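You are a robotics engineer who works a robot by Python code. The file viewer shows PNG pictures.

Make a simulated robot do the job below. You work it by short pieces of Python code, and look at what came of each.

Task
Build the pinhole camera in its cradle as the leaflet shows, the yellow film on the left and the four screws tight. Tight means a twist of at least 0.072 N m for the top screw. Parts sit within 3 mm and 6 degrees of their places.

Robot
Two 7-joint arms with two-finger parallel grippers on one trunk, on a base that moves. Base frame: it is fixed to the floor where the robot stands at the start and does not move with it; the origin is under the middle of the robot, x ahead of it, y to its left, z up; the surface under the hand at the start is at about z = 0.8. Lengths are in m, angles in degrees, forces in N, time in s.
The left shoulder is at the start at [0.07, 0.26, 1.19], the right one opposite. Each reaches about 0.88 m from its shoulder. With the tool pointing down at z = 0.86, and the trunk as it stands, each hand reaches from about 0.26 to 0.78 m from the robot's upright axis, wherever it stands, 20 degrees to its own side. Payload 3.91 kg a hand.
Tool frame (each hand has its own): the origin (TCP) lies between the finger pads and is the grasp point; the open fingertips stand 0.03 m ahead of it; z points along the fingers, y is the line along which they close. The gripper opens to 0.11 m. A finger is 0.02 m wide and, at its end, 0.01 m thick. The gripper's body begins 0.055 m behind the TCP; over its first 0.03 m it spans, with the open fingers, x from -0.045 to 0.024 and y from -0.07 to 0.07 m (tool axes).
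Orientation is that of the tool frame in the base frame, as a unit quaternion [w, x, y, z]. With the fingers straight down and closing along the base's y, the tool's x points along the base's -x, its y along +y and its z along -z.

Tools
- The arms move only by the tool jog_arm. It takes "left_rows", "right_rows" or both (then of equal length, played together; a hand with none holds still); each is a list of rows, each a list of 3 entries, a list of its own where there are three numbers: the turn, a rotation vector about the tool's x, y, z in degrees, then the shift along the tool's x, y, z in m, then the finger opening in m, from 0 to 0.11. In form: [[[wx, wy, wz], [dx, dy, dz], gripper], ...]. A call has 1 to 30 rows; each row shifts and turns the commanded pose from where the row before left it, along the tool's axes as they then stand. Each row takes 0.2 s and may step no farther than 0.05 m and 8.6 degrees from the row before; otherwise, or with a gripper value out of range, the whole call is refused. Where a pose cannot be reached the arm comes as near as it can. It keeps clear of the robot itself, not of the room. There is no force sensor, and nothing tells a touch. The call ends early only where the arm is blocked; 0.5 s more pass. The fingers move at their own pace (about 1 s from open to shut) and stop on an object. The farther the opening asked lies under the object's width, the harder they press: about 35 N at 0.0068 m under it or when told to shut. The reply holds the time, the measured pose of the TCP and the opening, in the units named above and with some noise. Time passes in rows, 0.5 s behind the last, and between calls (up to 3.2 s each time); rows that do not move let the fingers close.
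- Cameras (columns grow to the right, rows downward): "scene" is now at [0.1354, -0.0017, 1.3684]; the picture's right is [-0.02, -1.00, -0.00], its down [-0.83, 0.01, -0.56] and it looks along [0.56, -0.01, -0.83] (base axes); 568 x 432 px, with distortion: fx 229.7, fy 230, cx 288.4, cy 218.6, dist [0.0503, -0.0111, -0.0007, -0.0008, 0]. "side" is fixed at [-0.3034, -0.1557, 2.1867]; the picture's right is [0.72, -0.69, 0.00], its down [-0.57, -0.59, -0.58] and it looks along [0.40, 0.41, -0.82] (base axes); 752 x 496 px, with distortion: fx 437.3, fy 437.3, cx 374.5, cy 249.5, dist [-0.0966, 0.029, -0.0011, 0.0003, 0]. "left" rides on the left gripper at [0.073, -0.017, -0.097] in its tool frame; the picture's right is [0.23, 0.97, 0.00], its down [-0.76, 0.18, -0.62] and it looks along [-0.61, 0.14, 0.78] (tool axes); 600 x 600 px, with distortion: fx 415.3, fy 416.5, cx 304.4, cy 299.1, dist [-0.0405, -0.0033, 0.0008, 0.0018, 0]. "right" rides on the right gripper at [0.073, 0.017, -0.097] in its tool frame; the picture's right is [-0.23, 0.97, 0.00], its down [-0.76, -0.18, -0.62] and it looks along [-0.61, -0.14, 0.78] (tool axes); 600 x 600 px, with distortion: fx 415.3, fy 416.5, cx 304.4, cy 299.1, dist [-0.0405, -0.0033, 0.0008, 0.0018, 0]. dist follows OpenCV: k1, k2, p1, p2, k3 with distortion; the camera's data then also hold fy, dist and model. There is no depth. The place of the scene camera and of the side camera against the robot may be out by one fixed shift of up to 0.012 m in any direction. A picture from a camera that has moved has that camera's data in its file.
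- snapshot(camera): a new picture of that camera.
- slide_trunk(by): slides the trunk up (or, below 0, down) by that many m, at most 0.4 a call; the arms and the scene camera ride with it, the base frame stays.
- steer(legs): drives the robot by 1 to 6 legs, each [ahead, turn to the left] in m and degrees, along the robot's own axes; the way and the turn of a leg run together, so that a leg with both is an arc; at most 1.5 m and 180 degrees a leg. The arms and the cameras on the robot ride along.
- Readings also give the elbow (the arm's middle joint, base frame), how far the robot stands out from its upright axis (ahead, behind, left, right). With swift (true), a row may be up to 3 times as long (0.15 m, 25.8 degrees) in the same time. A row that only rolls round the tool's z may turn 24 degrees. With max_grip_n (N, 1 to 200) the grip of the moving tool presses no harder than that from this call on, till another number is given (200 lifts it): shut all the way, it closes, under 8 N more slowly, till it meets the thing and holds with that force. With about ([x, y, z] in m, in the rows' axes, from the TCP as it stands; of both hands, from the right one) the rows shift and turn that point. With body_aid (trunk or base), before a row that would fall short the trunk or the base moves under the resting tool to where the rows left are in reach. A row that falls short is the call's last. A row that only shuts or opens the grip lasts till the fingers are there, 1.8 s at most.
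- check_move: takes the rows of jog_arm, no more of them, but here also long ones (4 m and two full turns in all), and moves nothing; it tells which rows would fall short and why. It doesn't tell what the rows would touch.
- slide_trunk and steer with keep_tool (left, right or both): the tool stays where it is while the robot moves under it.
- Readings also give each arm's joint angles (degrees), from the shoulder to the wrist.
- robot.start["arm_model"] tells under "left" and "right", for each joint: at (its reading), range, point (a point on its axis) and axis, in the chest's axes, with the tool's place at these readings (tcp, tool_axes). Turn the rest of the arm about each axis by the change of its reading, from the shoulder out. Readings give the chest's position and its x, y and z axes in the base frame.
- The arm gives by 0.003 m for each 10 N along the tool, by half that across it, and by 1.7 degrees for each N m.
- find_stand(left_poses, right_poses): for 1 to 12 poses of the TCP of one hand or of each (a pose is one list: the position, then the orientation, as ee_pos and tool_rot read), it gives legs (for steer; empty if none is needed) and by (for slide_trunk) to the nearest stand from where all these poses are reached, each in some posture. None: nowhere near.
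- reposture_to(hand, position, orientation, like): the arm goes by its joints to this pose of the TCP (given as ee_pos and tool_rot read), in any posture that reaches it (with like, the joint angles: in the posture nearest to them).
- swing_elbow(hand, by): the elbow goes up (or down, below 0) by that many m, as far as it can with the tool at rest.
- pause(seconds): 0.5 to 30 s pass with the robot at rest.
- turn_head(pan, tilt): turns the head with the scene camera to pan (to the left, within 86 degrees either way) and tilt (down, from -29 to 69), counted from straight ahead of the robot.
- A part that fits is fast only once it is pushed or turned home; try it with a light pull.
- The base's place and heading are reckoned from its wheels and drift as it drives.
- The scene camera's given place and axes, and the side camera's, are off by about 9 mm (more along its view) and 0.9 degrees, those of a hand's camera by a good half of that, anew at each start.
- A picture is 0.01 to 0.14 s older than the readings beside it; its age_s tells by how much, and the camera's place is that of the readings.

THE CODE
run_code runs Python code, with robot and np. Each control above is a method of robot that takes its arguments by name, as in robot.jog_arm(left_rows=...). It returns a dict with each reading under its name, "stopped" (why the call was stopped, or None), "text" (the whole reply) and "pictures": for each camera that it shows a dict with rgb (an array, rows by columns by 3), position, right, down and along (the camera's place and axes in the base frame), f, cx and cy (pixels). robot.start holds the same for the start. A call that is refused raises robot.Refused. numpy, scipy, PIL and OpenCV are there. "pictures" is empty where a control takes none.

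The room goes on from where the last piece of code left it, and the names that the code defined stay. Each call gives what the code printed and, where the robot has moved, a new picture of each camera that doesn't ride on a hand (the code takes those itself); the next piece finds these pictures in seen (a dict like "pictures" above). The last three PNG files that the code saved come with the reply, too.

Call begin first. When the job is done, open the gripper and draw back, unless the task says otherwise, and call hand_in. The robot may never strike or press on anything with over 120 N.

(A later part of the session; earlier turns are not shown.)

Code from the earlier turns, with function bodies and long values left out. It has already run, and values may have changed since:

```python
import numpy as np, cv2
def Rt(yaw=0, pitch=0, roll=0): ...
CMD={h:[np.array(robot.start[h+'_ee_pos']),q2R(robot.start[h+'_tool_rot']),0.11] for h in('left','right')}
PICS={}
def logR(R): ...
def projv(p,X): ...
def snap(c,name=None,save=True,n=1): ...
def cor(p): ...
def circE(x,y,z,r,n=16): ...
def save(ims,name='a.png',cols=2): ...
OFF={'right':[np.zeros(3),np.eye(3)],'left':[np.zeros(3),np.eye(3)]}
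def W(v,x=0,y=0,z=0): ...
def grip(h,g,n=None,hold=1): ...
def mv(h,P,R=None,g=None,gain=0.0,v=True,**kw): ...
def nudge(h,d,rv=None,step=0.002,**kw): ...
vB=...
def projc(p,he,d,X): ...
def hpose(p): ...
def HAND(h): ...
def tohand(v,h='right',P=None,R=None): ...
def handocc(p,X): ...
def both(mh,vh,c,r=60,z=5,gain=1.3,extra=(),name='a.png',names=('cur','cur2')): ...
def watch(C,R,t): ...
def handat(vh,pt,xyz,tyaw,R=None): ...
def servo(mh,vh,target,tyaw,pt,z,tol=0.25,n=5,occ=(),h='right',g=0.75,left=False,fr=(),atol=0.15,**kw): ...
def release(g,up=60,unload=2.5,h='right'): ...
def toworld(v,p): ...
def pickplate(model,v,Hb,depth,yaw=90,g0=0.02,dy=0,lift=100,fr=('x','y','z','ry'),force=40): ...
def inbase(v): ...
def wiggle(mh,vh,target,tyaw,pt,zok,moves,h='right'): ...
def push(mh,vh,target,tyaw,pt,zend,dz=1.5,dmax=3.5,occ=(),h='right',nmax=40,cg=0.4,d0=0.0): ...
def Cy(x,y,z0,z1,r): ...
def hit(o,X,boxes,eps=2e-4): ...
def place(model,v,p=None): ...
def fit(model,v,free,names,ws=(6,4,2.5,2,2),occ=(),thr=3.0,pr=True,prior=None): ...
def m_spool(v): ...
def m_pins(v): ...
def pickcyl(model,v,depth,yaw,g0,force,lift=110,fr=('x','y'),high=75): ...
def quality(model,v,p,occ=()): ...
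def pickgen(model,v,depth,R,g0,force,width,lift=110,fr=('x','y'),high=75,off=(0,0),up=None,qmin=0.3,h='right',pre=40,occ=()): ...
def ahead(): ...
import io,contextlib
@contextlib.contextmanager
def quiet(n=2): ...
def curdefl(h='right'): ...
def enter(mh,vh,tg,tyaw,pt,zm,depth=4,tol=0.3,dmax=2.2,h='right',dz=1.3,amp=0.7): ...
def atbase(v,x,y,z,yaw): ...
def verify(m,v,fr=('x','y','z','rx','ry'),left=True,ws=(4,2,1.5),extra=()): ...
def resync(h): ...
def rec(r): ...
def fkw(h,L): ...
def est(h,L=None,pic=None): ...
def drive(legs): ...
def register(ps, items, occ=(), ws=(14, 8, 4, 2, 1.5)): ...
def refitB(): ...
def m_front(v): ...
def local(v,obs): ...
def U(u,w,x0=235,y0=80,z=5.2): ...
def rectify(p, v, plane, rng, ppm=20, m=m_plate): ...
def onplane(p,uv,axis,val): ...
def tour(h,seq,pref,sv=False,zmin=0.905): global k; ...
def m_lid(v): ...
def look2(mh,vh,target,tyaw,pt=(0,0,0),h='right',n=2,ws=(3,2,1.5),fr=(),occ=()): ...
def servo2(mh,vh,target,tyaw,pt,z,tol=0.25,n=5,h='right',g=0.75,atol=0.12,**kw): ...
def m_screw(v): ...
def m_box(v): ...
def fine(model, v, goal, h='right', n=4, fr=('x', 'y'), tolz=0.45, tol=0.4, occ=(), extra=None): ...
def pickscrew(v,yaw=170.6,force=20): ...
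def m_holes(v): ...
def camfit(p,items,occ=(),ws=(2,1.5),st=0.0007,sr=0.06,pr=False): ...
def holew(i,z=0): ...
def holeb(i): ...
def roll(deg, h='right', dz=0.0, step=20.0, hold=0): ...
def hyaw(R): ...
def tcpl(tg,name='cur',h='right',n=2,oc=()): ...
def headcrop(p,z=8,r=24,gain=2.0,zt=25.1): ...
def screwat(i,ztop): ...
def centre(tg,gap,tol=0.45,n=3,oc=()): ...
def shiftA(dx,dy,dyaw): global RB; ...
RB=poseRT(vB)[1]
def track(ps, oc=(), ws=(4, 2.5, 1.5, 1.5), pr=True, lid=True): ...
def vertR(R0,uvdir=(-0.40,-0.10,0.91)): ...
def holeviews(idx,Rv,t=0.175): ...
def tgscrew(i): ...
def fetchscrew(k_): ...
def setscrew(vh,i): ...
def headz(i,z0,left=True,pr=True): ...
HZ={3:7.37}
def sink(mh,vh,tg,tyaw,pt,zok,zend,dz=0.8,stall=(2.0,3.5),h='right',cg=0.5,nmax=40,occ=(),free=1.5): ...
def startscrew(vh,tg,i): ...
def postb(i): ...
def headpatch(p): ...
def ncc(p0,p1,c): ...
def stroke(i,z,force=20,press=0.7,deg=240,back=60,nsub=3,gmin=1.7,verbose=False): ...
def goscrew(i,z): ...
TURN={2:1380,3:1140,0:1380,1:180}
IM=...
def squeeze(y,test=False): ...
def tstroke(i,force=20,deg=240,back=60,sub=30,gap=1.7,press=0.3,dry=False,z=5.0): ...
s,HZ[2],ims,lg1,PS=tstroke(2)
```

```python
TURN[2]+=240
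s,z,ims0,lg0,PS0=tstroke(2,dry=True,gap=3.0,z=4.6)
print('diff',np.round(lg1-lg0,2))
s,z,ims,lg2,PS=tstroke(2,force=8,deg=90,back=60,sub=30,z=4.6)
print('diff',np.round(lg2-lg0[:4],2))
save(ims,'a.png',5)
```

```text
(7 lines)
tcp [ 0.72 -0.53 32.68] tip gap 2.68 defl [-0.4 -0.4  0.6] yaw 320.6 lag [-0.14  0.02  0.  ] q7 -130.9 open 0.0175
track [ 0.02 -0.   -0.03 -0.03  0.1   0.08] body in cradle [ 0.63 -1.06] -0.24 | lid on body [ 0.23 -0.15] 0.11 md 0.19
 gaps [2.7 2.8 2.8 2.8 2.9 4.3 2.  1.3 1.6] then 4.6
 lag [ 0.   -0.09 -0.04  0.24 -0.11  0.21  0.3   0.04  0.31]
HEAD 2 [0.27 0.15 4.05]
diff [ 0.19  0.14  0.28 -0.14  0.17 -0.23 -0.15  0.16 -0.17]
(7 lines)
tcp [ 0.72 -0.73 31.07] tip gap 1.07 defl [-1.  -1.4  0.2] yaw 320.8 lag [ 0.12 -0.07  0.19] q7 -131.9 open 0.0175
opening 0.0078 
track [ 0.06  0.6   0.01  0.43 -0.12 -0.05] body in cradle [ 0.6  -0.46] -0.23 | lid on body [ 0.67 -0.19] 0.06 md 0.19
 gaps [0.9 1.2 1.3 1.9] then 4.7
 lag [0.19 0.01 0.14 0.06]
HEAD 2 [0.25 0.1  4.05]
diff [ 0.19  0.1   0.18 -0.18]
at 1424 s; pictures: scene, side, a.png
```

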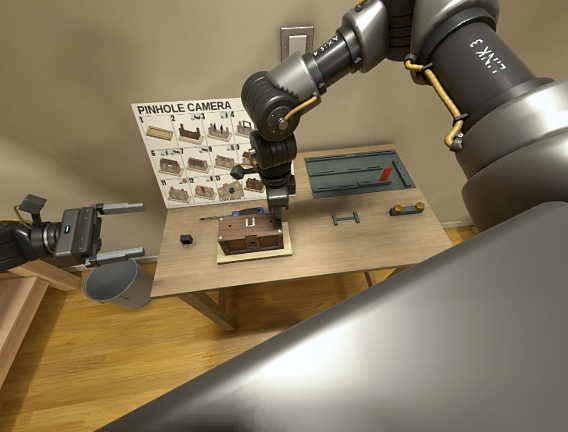

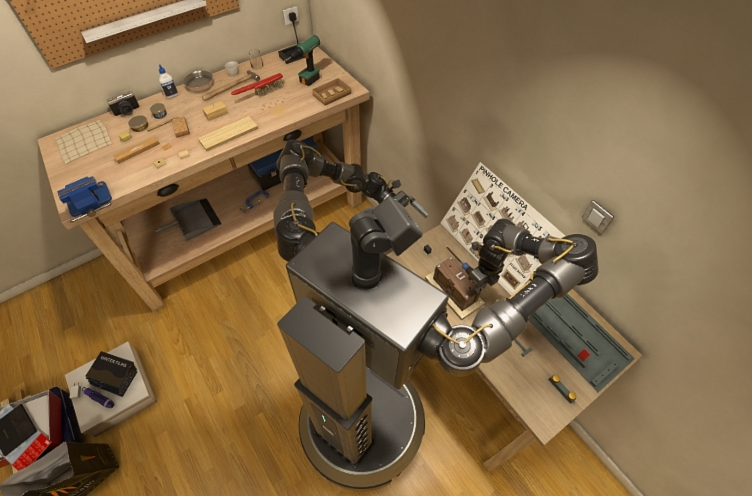

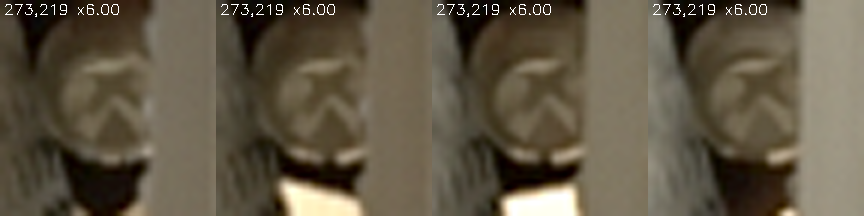

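```python
TURN[2]+=90
s,z,ims,lg2,PS=tstroke(2,force=8,deg=240,back=60,sub=30,z=4.4,gap=1.5)
save(ims,'a.png',5);both(m_screw,s,holew(2),r=25,z=10,gain=1.5,name='b.png')
```

```text
(6 lines)
tcp [ 0.32 -0.26 31.17] tip gap 1.17 defl [-1.1 -1.3  1. ] yaw 320.8 lag [-0.16  0.02  0.23] q7 -131.8 open 0.0178
opening 0.0079 
track [ 0.32  0.47  0.12 -0.25  0.03 -0.  ] body in cradle [0.83 0.05] -0.12 | lid on body [ 0.42 -0.2 ] 0.06 md 0.21
 gaps [ 0.5  0.7  0.8  1.2  0.6 -0.4 -0.2  0.1  0.3] then 3.6
 lag [ 0.18 -0.22  0.3   0.32  0.03  0.24  0.18 -0.07  0.26]
HEAD 2 [0.08 0.3  4.14]
at 1440 s; pictures: scene, side, a.png, b.png
```

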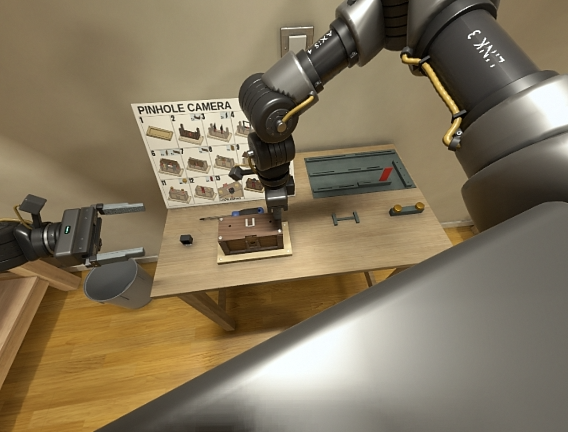

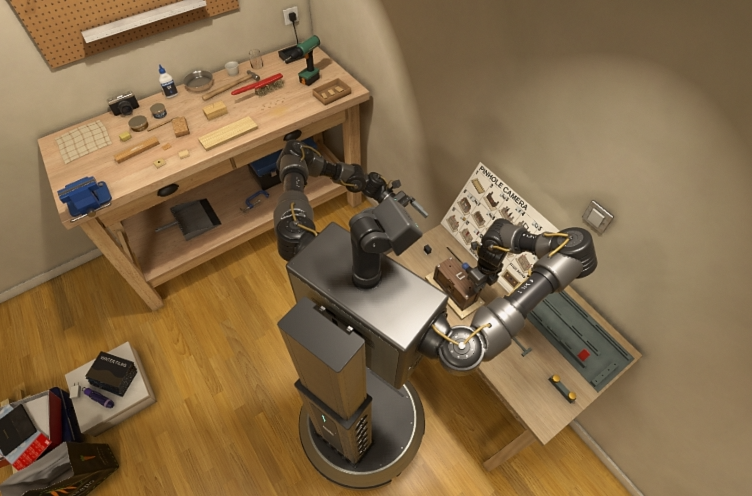

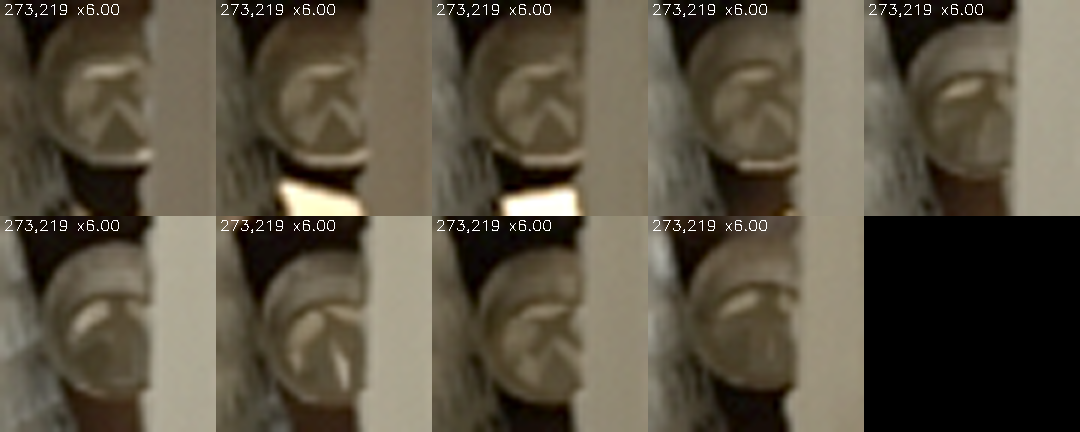

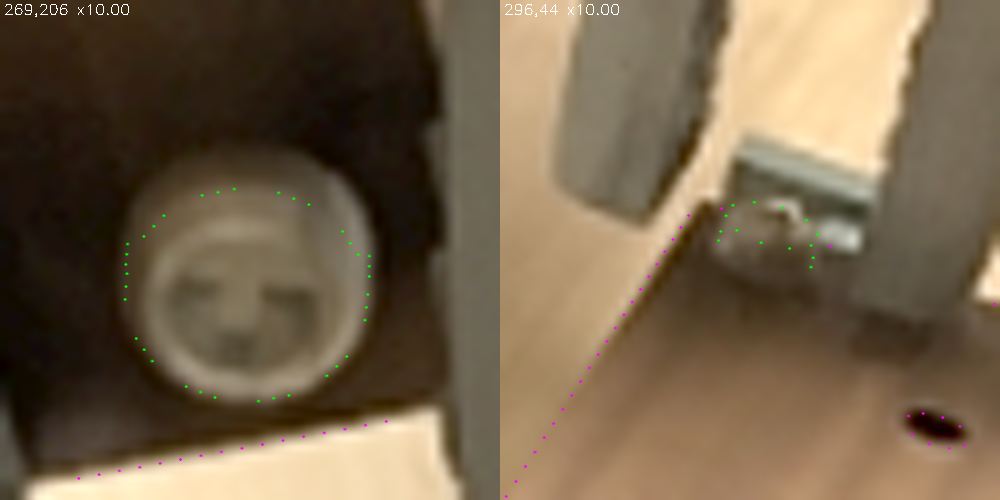

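```python
def headrect(i,z=4.3,p=None,ppm=28,R_=5.5):
    p=PICS['cur'] if p is None else p;pc=cor(p);c=postb(i)
    s=fit(lambda v:(circE(0,0,0,4.2,14),[]),dict(zip('xyz',W(vB,c[0],c[1],c[2]+z-0.5)*1000),yaw=0),['x','y'],[p],ws=(2,1.5),thr=2,pr=False,prior=dict(x=.4,y=.4))
    g=np.arange(-R_,R_,1/ppm);A,B_=np.meshgrid(g,g);X=np.array([s['x'],s['y'],s['z']+0.5])/1000+(A.reshape(-1,1)*RB[:,0]-B_.reshape(-1,1)*RB[:,1])/1000
    uv=projv(pc,X).astype(np.float32);im=cv2.remap(p['rgb'],uv[:,0].reshape(A.shape),uv[:,1].reshape(A.shape),cv2.INTER_CUBIC).astype(float)
    m=A**2+B_**2<3.6**2;gr=im.mean(2);lo,hi=np.percentile(gr[m],[1,99]);return np.repeat(np.clip((gr-lo)/(hi-lo)*200+25,0,255).astype(np.uint8)[...,None],3,2)
with quiet(1): tcpl(postb(2),n=6)
HR=[headrect(2)]
s,z,ims,lg2,PS=tstroke(2,force=20,deg=90,back=45,sub=10,z=4.2,gap=1.3)
with quiet(1): tcpl(postb(2),n=6)
HR.append(headrect(2))
save(ims,'a.png',5);save(HR,'b.png',4)
```

```text
(1 lines)
tcp [-0.13  1.38 33.59] tip gap 3.59 defl [-1.2  0.9  1.3] yaw 261.0 lag [0.01 0.21 0.41] q7 -71.7 open 0.0176
(3 lines)
tcp [ 0.24  0.32 31.33] tip gap 1.33 defl [-0.8  0.4  0.7] yaw 305.7 lag [0.13 0.02 0.14] q7 -116.5 open 0.0176
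opening 0.0075 
track [-0.18  0.28 -0.05  0.35  0.18  0.04] body in cradle [0.62 0.29] -0.17 | lid on body [0.73 0.03] 0.10 md 0.21
 gaps [1.  1.4 1.3 1.4 1.7 1.9 1.7 2.8 1.4 2.7] then 3.8
 lag [0.12 0.44 0.08 0.17 0.24 0.48 0.25 0.35 0.12 0.08]
HEAD 2 [0.3  0.22 3.52]
(1 lines)
tcp [ 0.59 -0.08 33.67] tip gap 3.67 defl [-0.8  0.2  1. ] yaw 260.8 lag [-0.29  0.1   0.2 ] q7 -72.6 open 0.0176
at 1453 s; pictures: scene, side, a.png, b.png
```

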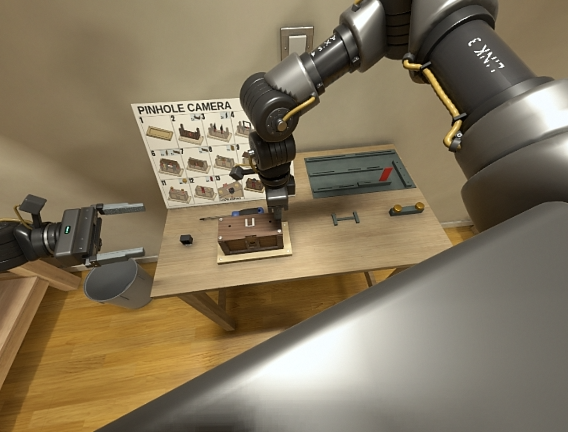

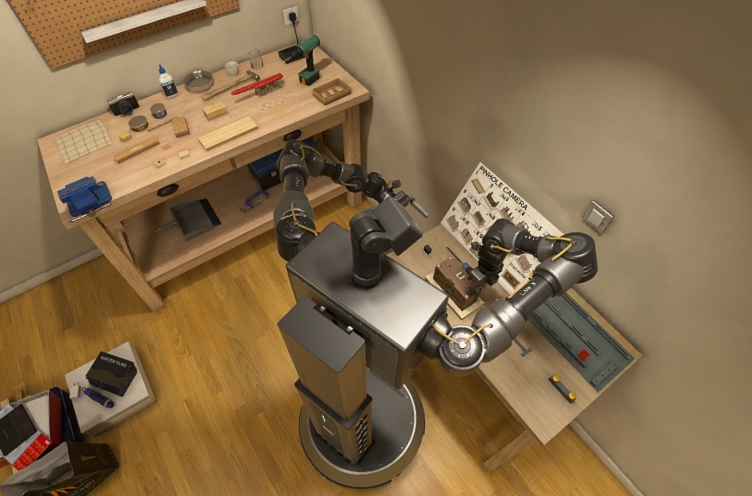

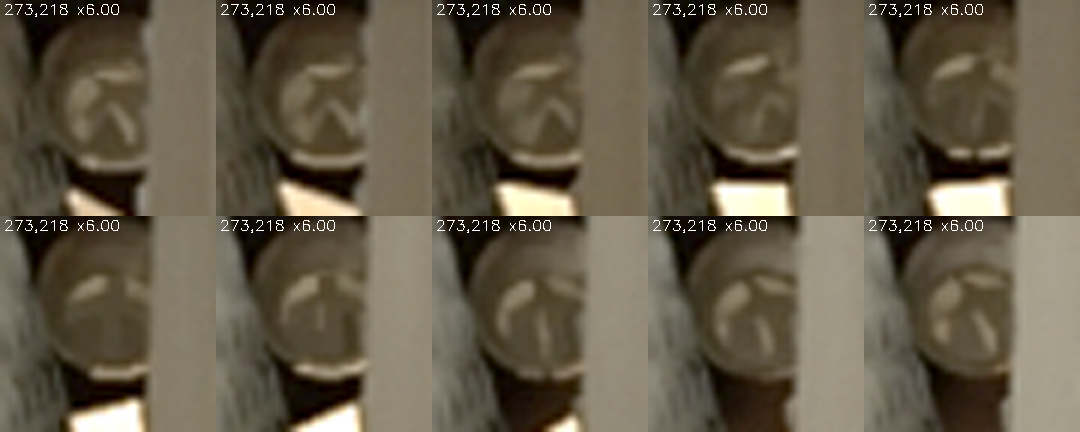

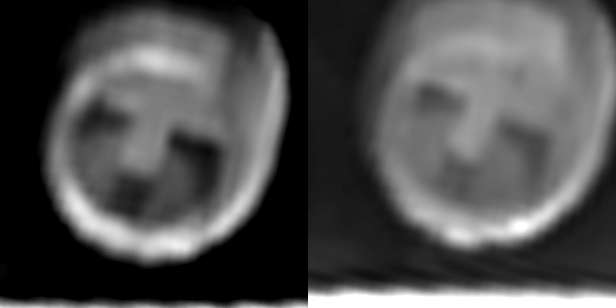

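```python
s,z,ims,lg35,PS=tstroke(2,force=35,deg=200,back=60,sub=8,z=4.2,gap=1.0)
with quiet(1): tcpl(postb(2),n=6)
HR.append(headrect(2))
save(ims[:15],'a.png',5);save(HR,'b.png',4)
s,z,ims0,lg0,PS0=tstroke(2,dry=True,deg=200,back=60,sub=8,gap=4.0,z=4.2)
def tq(lg,lg0):
    d=lg[2:].mean()-lg0[2:].mean();se=np.hypot(lg[2:].std()/np.sqrt(len(lg)-2),lg0[2:].std()/np.sqrt(len(lg0)-2));print('lag diff %.3f +- %.3f deg -> %.3f +- %.3f N m'%(d,se,d/1.7,se/1.7))
tq(lg35,lg0)
```

```text
(7 lines)
tcp [-0.2   0.46 30.95] tip gap 0.95 defl [-1.2  0.6 -0.4] yaw 320.7 lag [ 0.12 -0.17  0.06] q7 -131.3 open 0.0176
opening 0.0075 
track [-0.13  0.39 -0.02 -0.4  -0.42 -0.14] body in cradle [0.43 0.66] -0.19 | lid on body [ 0.41 -0.45] -0.03 md 0.23
 gaps [1.  1.1 1.5 1.6 1.  1.  1.5 1.2 1.1 1.4 1.7 1.9 1.5 1.9 1.4 1.1 1.9 2.1 1.  1.7 1.9 0.7 1.4 1.6 1.9 1.5] then 4.0
 lag [0.05 0.37 0.12 0.48 0.27 0.29 0.51 0.4  0.46 0.33 0.36 0.11 0.1  0.2  0.28 0.31 0.23 0.4  0.35 0.17 0.09 0.27 0.2  0.34 0.01 0.04]
HEAD 2 [0.   0.12 4.72]
(1 lines)
tcp [ 0.29 -1.53 34.48] tip gap 4.48 defl [-0.9 -1.   1. ] yaw 261.2 lag [ 0.09 -0.24  0.61] q7 -72.9 open 0.018
(7 lines)
tcp [ 0.26  0.36 34.19] tip gap 4.19 defl [-0.6 -0.5  0.9] yaw 320.8 lag [0.09 0.05 0.17] q7 -131.4 open 0.018
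track [-0.1  -0.08 -0.04  0.12  0.05  0.03] body in cradle [0.34 0.57] -0.23 | lid on body [ 0.52 -0.38] -0.00 md 0.22
 gaps [4.2 3.8 4.7 4.6 4.1 4.3 4.1 4.3 4.  4.2 3.7 4.5 3.9 4.2 4.4 4.8 4.3 3.6 3.9 4.2 3.9 3.5 3.4 3.9 3.5 3.4] then 6.1
 lag [ 0.17  0.27  0.22  0.26  0.07 -0.01  0.06  0.12  0.22  0.23  0.04  0.02  0.14  0.1   0.23  0.02  0.15  0.19  0.37  0.    0.1   0.46  0.12  0.4
 -0.02  0.06]
HEAD 2 [0.08 0.12 4.17]
lag diff 0.115 +- 0.038 deg -> 0.067 +- 0.022 N m
at 1501 s; pictures: scene, side, a.png, b.png
```

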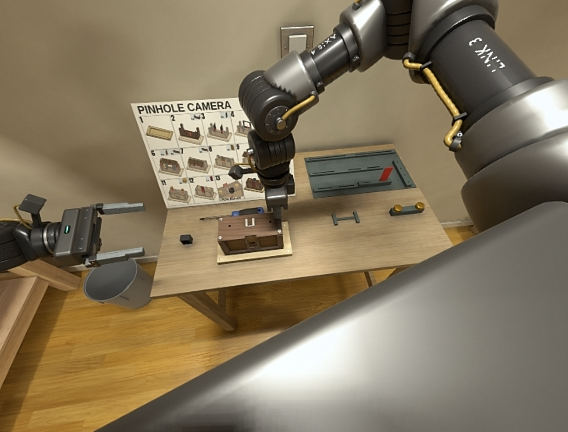

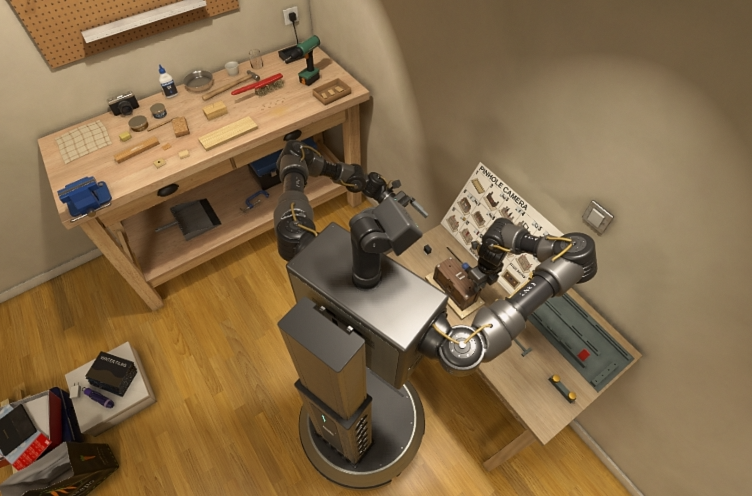

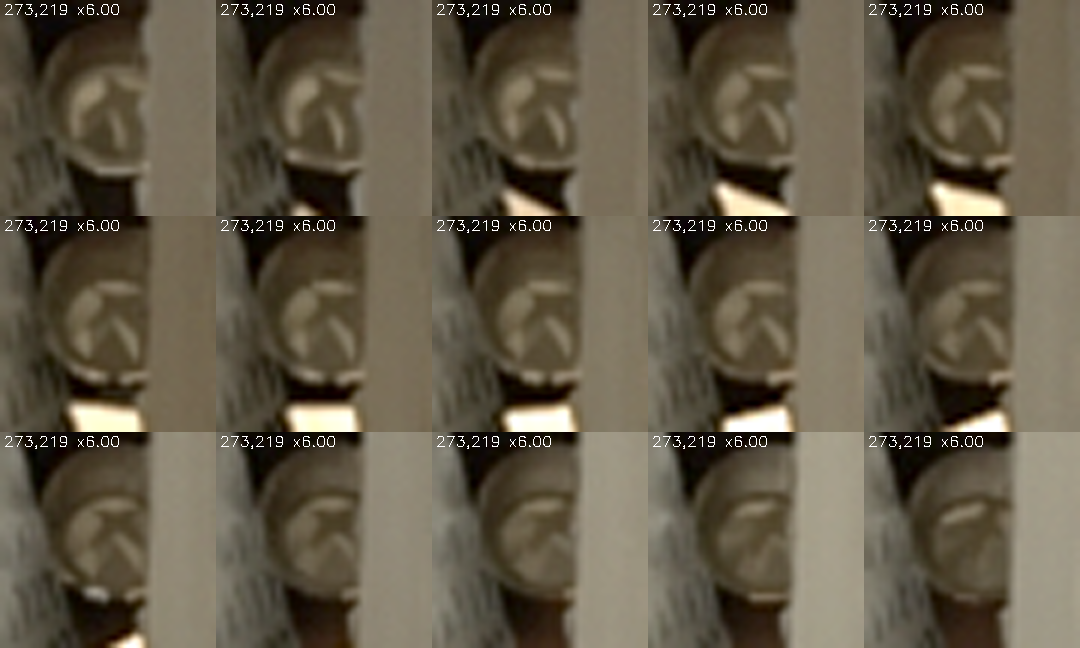

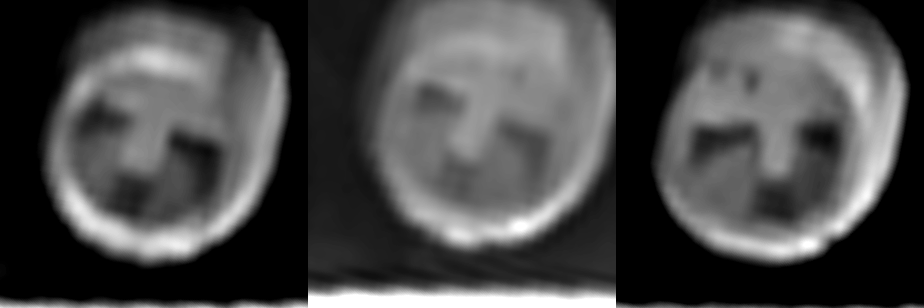

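```python
def patt(p,z):
    g=cv2.cvtColor(p['rgb'],cv2.COLOR_RGB2GRAY).astype(np.float32);return g
s,HZ[1]=goscrew(1,5.3)
s,HZ[1],ims=stroke(1,HZ[1],gmin=1.7);TURN[1]+=240
s,z,ims,lgA,PSA=tstroke(1,force=35,deg=240,back=60,sub=8,z=4.5,gap=1.3)
save(ims,'a.png',8)
with quiet(1): tcpl(postb(1),n=6)
HR=[headrect(1)];save(HR,'b.png',4)
print(np.round(np.convolve(lgA,np.ones(5)/5,'valid'),2))
```

```text
(3 lines)
tcp [-1.34 -0.08 40.88] tip gap 10.88 defl [-1.5 -0.6  1.7] yaw 260.5 lag [-0.12  0.12 -0.05] q7 -61.1 open 0.018
(1 lines)
tcp [-1.28 -0.21 35.21] tip gap 5.21 defl [-1.5 -0.8  1. ] yaw 260.6 lag [-0.11  0.18  0.01] q7 -61.4 open 0.018
HEAD 1 [-0.1   0.15  5.06]
(5 lines)
tcp [-0.16 -0.29 32.38] tip gap 2.38 defl [-0.8 -2.1  1.5] yaw 320.7 lag [ 0.03 -0.09  0.08] q7 -118.9 open 0.018
opening 0.0073 
track [ 0.07 -0.07  0.    0.04 -0.22  0.04] body in cradle [0.42 0.51] -0.23 | lid on body [ 0.59 -0.59] 0.03 md 0.20
 gaps [2.3 2.2 2.2 2. ] then 3.5 ncc [0.94 0.97 0.47]
HEAD 1 [-0.02  0.19  4.86]
(4 lines)
tcp [ 0.09 -0.21 31.15] tip gap 1.15 defl [-0.7 -1.9 -0.2] yaw 320.7 lag [0.16 0.07 0.06] q7 -116.7 open 0.0176
opening 0.0077 
track [-0.4  -0.11 -0.22  0.02  0.02 -0.01] body in cradle [0.04 0.34] -0.45 | lid on body [ 0.6  -0.56] 0.02 md 0.20
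 gaps [1.2 1.3 1.5 1.3 1.8 1.9 1.8 2.1 2.  2.1 1.6 2.1 2.1 2.4 2.3 2.2 2.3 2.1 1.9 1.8 1.7 1.5 1.6 1.  0.9 1.5 2.1 1.8 2.6 1.7 1.8] then 4.6
 lag [ 0.05  0.21  0.15  0.41  0.25 -0.04  0.07  0.08  0.15  0.11  0.34  0.07  0.21  0.38  0.35  0.39  0.15  0.27  0.19  0.35  0.13  0.23  0.45  0.25
  0.08  0.15  0.09  0.52  0.24  0.09  0.18]
HEAD 1 [-0.02  0.17  4.59]
(1 lines)
tcp [-0.18  0.48 34.62] tip gap 4.62 defl [-1.  -1.2  1.2] yaw 261.1 lag [-0.02  0.01  0.55] q7 -57.9 open 0.0187
[0.21 0.2  0.17 0.15 0.1  0.08 0.15 0.15 0.18 0.22 0.27 0.28 0.3  0.31 0.27 0.27 0.22 0.23 0.27 0.28 0.23 0.23 0.2  0.22 0.22 0.22 0.22]
at 1547 s; pictures: scene, side, a.png, b.png
```

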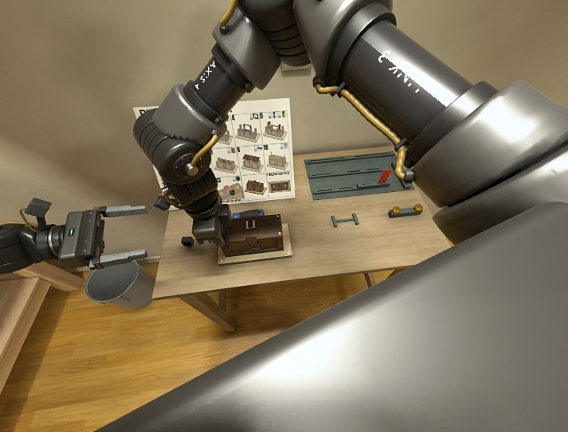

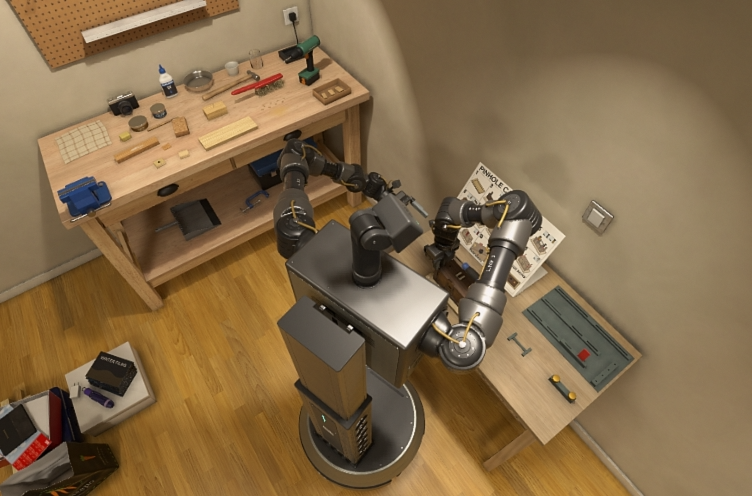

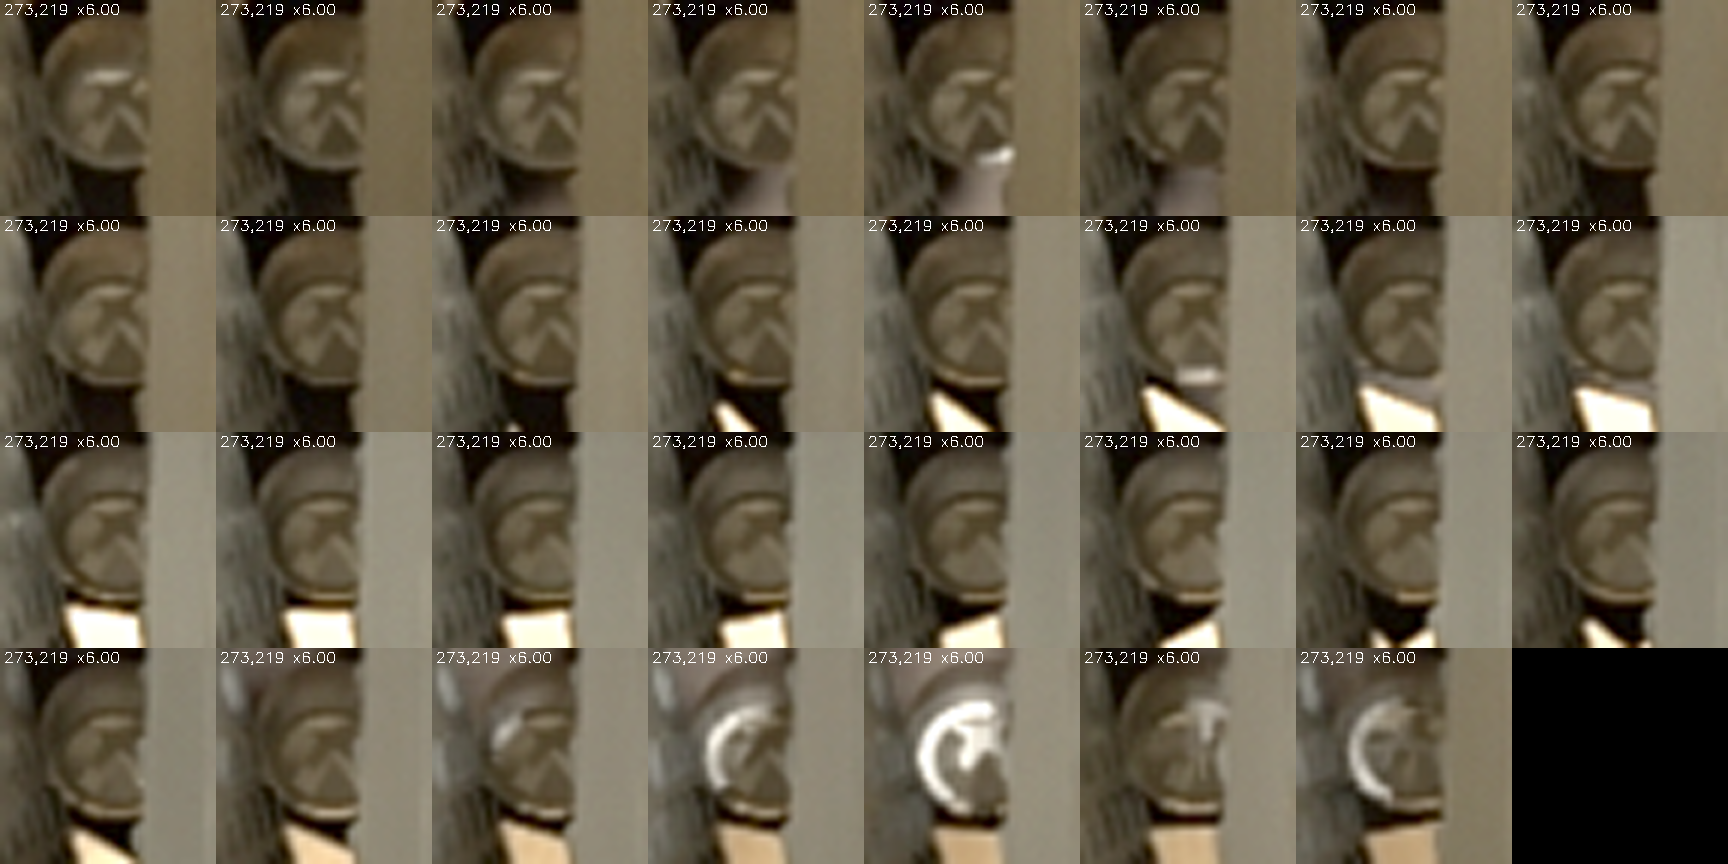

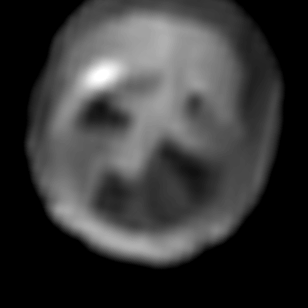

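```python
s,z,ims,lgB,PSB=tstroke(1,force=35,deg=160,back=60,sub=8,z=4.3,gap=0.9,press=0.6)
save(ims,'a.png',7)
with quiet(1): tcpl(postb(1),n=6)
HR.append(headrect(1));save(HR,'b.png',4)
print(np.round(np.convolve(lgB,np.ones(5)/5,'valid'),2))
```

```text
(5 lines)
tcp [ 0.24 -0.19 30.71] tip gap 0.71 defl [-0.8 -2.5  1.7] yaw 320.8 lag [0.03 0.07 0.26] q7 -117.2 open 0.0187
opening 0.0077 
track [-0.12 -0.02 -0.16 -0.02 -0.02 -0.01] body in cradle [-0.07  0.3 ] -0.60 | lid on body [ 0.58 -0.59] 0.01 md 0.21
 gaps [0.7 1.  1.1 1.3 1.3 1.3 1.4 1.3 1.3 1.5 1.2 1.5 1.5 1.4 1.4 1.4 1.4 1.4 1.3 1.2 1.3] then 1.8
 lag [0.32 0.31 0.43 0.18 0.23 0.28 0.47 0.38 0.59 0.63 0.57 0.21 0.36 0.41 0.3  0.57 0.34 0.42 0.1  0.37 0.35]
HEAD 1 [-0.05  0.21  4.62]
(1 lines)
tcp [-0.4   1.04 31.87] tip gap 1.87 defl [-1.3 -1.2  0.8] yaw 261.1 lag [0.08 0.02 0.48] q7 -59.4 open 0.0185
[0.29 0.29 0.32 0.31 0.39 0.47 0.53 0.48 0.47 0.44 0.37 0.37 0.39 0.41 0.35 0.36 0.32]
at 1567 s; pictures: scene, side, a.png, b.png
```

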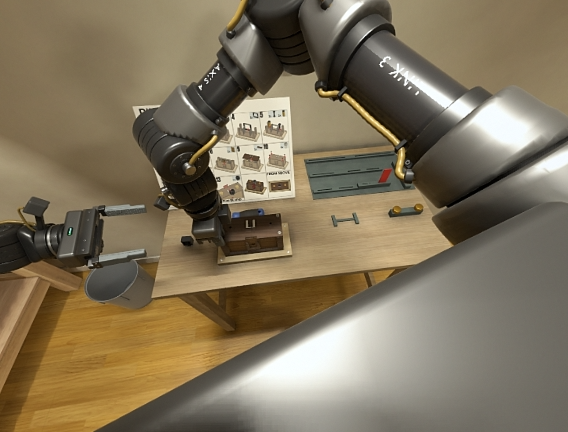

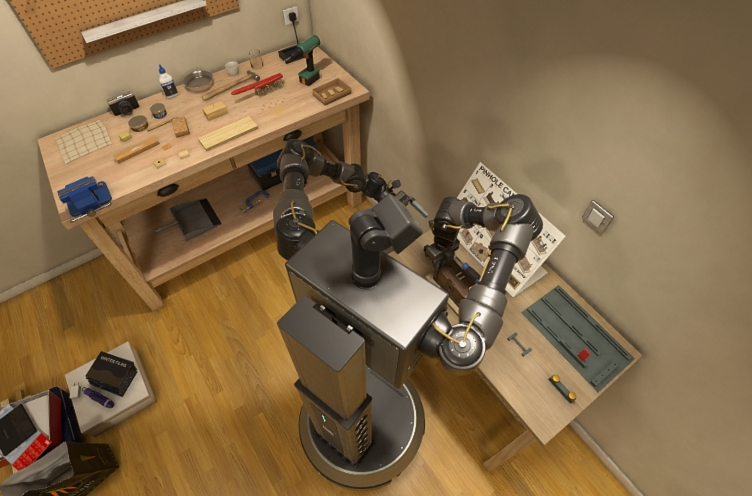

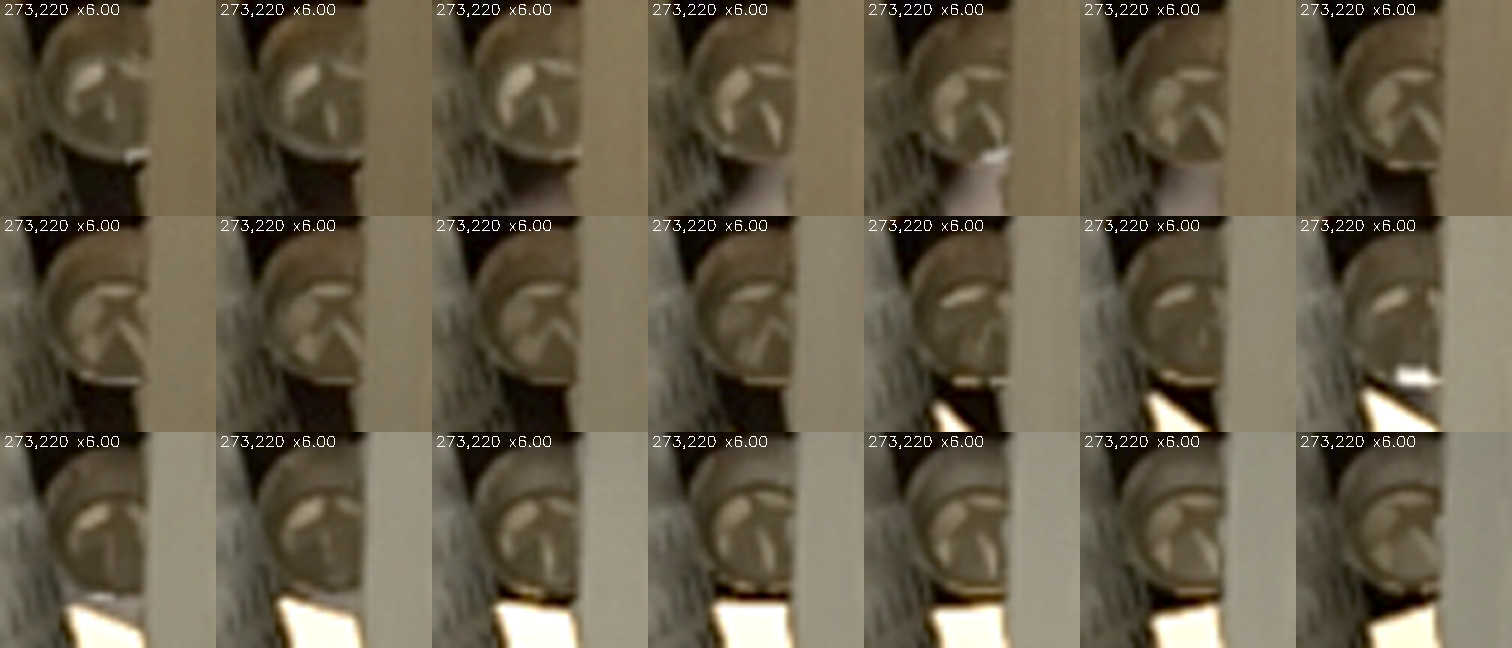

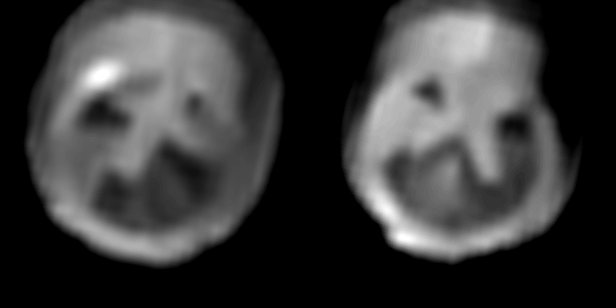

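```python
s,HZ[3]=goscrew(3,5.7)
for _ in range(2):
    s,HZ[3],ims=stroke(3,HZ[3],gmin=1.8);TURN[3]+=240
s,z,ims,lgA3,PSA=tstroke(3,force=35,deg=240,back=60,sub=12,z=4.5,gap=1.2)
save(ims,'a.png',7)
with quiet(1): tcpl(postb(3),n=6)
HR=[headrect(3)];save(HR,'b.png',4)
print(np.round(np.convolve(lgA3,np.ones(5)/5,'valid'),2))
```

```text
(3 lines)
tcp [-0.23  0.01 40.33] tip gap 10.33 defl [-0.8 -1.2  0.3] yaw 260.8 lag [ 0.09 -0.08  0.15] q7 -58.8 open 0.0185
(1 lines)
tcp [ 0.77  0.33 35.18] tip gap 5.18 defl [ 0.2 -0.9  0.1] yaw 260.8 lag [ 0.08 -0.06  0.15] q7 -59.3 open 0.0185
HEAD 3 [-0.01 -0.04  5.98]
(5 lines)
tcp [-0.66  0.12 31.56] tip gap 1.56 defl [-1.6 -1.3 -0.4] yaw 320.7 lag [0.11 0.1  0.05] q7 -119.2 open 0.0185
opening 0.0078 
track [0.3  0.14 0.08 0.03 0.36 0.12] body in cradle [0.2  0.48] -0.53 | lid on body [ 0.55 -0.23] 0.13 md 0.20
 gaps [1.4 1.7 1.2 1.1] then 3.9 ncc [0.94 0.77 0.86]
HEAD 3 [-0.01  0.16  5.32]
(3 lines)
tcp [-0.1  -0.26 32.03] tip gap 2.03 defl [-0.7 -1.  -0.1] yaw 320.8 lag [0.06 0.03 0.1 ] q7 -119.7 open 0.0181
opening 0.0078 
track [ 0.33 -1.13  0.54 -0.02 -0.22 -0.02] body in cradle [ 0.71 -0.59] 0.02 | lid on body [ 0.56 -0.45] 0.11 md 0.19
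 gaps [2.3 1.9 2.  2.3] then 2.7 ncc [0.97 0.96 0.96]
HEAD 3 [-0.04  0.07  4.73]
(5 lines)
tcp [-0.38 -0.25 31.5 ] tip gap 1.50 defl [-0.1 -0.6 -0.6] yaw 320.7 lag [-0.03  0.01 -0.02] q7 -119.9 open 0.0177
opening 0.0075 
track [-0.38 -0.31 -0.08  0.01 -0.02 -0.01] body in cradle [ 0.38 -0.95] -0.06 | lid on body [ 0.58 -0.47] 0.10 md 0.18
 gaps [1.5 1.8 1.8 1.7 1.6 1.5 1.3 1.3 1.4 1.5 1.5 1.6 1.6 1.5 1.5 1.5 1.3 1.4 1.2 1.2 1.2] then 4.4
 lag [-0.    0.    0.21 -0.04 -0.08  0.01 -0.06  0.13  0.15 -0.08  0.03 -0.03 -0.07  0.03  0.04  0.11  0.02  0.1   0.34  0.03  0.12]
HEAD 3 [0.01 0.   4.44]
(1 lines)
tcp [-0.21  0.45 34.31] tip gap 4.31 defl [-0.3 -0.2  0.1] yaw 260.8 lag [-0.2   0.12  0.14] q7 -60.1 open 0.0182
[ 0.02  0.02  0.01 -0.01  0.03  0.03  0.03  0.04  0.   -0.02  0.    0.02  0.03  0.06  0.12  0.12  0.12]
at 1620 s; pictures: scene, side, a.png, b.png
```

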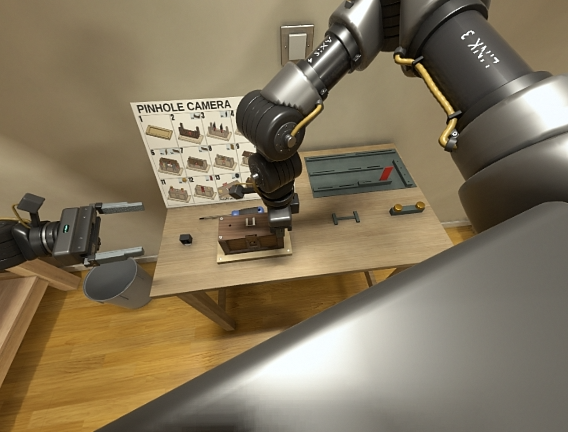

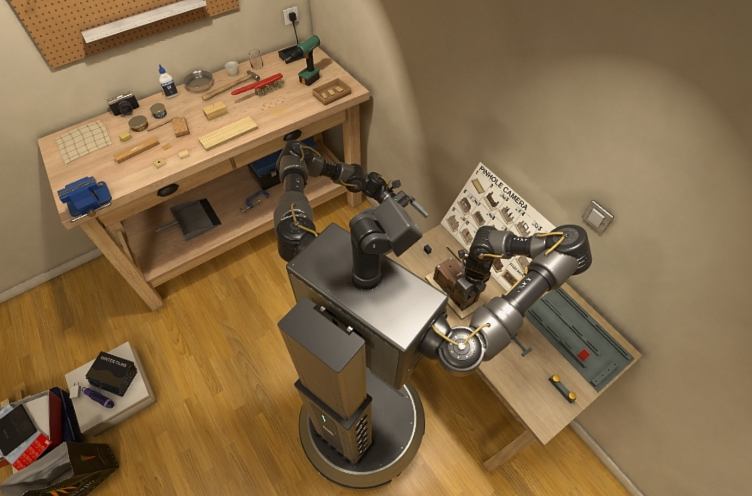

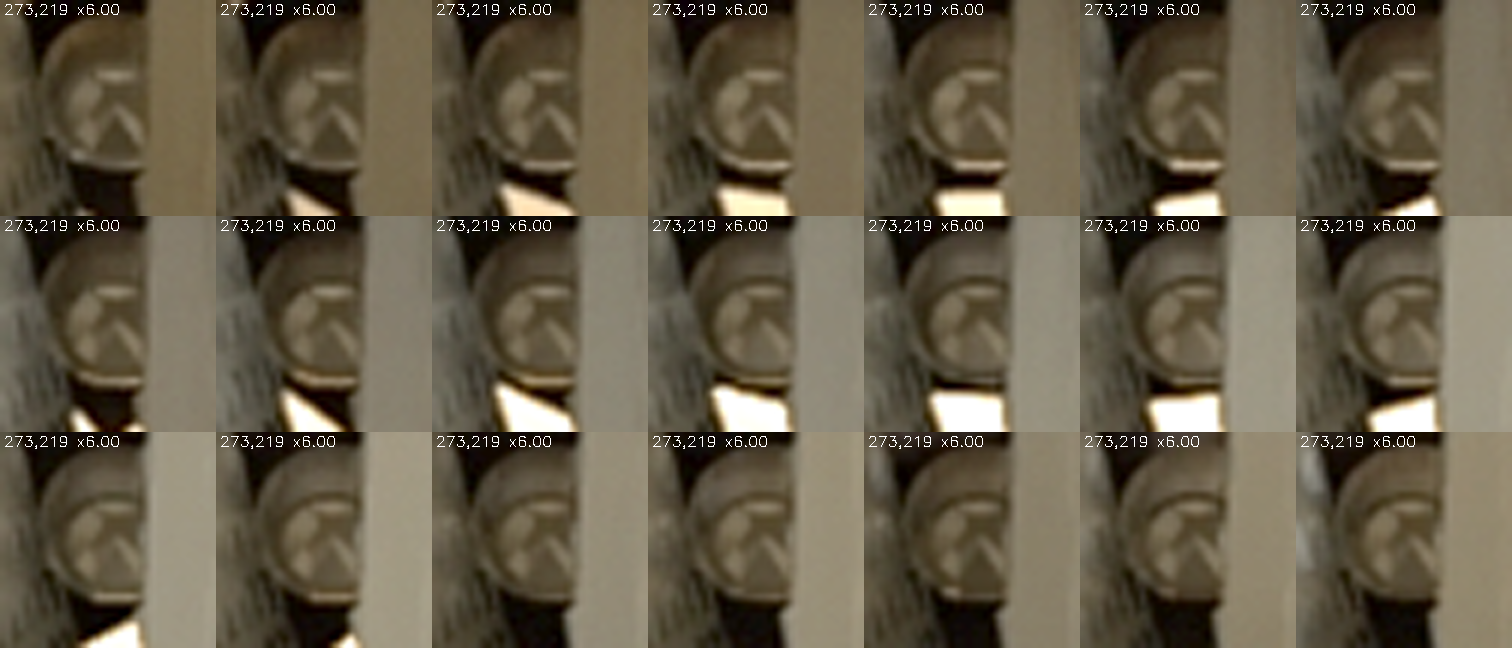

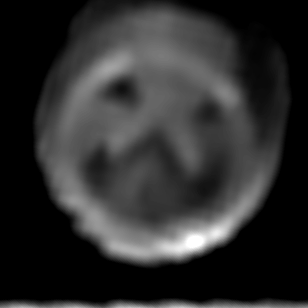

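```python
s,z,ims,lgB3,PSB=tstroke(3,force=35,deg=160,back=60,sub=8,z=4.3,gap=0.9,press=0.6)
save(ims,'a.png',7)
with quiet(1): tcpl(postb(3),n=6)
HR.append(headrect(3));save(HR,'b.png',4)
print(np.round(np.convolve(lgB3,np.ones(5)/5,'valid'),2));tq(lgB3,lgA3[:15])
```

```text
(2 lines)
tcp [-0.24 -0.33 31.25] tip gap 1.25 defl [-0.9 -1.2 -1.3] yaw 320.6 lag [-0.08  0.12 -0.1 ] q7 -119.8 open 0.0182
opening 0.0072 
track [-0.21  0.38 -0.41  0.    0.17 -0.02] body in cradle [ 0.12 -0.61] -0.47 | lid on body [ 0.55 -0.3 ] 0.09 md 0.17
 gaps [1.2 1.4 1.3 1.4 1.5 1.4 1.5 1.4 1.5 1.7 1.7 1.5 1.5 1.8 1.7 1.5 1.6 1.9 1.8 3.1 2.4] then 5.6
 lag [-0.11  0.21  0.12  0.03  0.33  0.25  0.15 -0.09 -0.01 -0.18  0.2   0.16 -0.02  0.33  0.08 -0.05  0.28  0.23  0.21 -0.12  0.13]
HEAD 3 [-0.02  0.07  4.12]
(1 lines)
tcp [ 1.27 -0.54 35.5 ] tip gap 5.50 defl [-0.2 -0.9  0.9] yaw 260.9 lag [0.03 0.07 0.23] q7 -60.3 open 0.0185
[0.12 0.19 0.18 0.14 0.13 0.03 0.02 0.02 0.03 0.1  0.15 0.1  0.12 0.17 0.15 0.11 0.15]
lag diff 0.089 +- 0.043 deg -> 0.052 +- 0.025 N m
at 1639 s; pictures: scene, side, a.png, b.png
```

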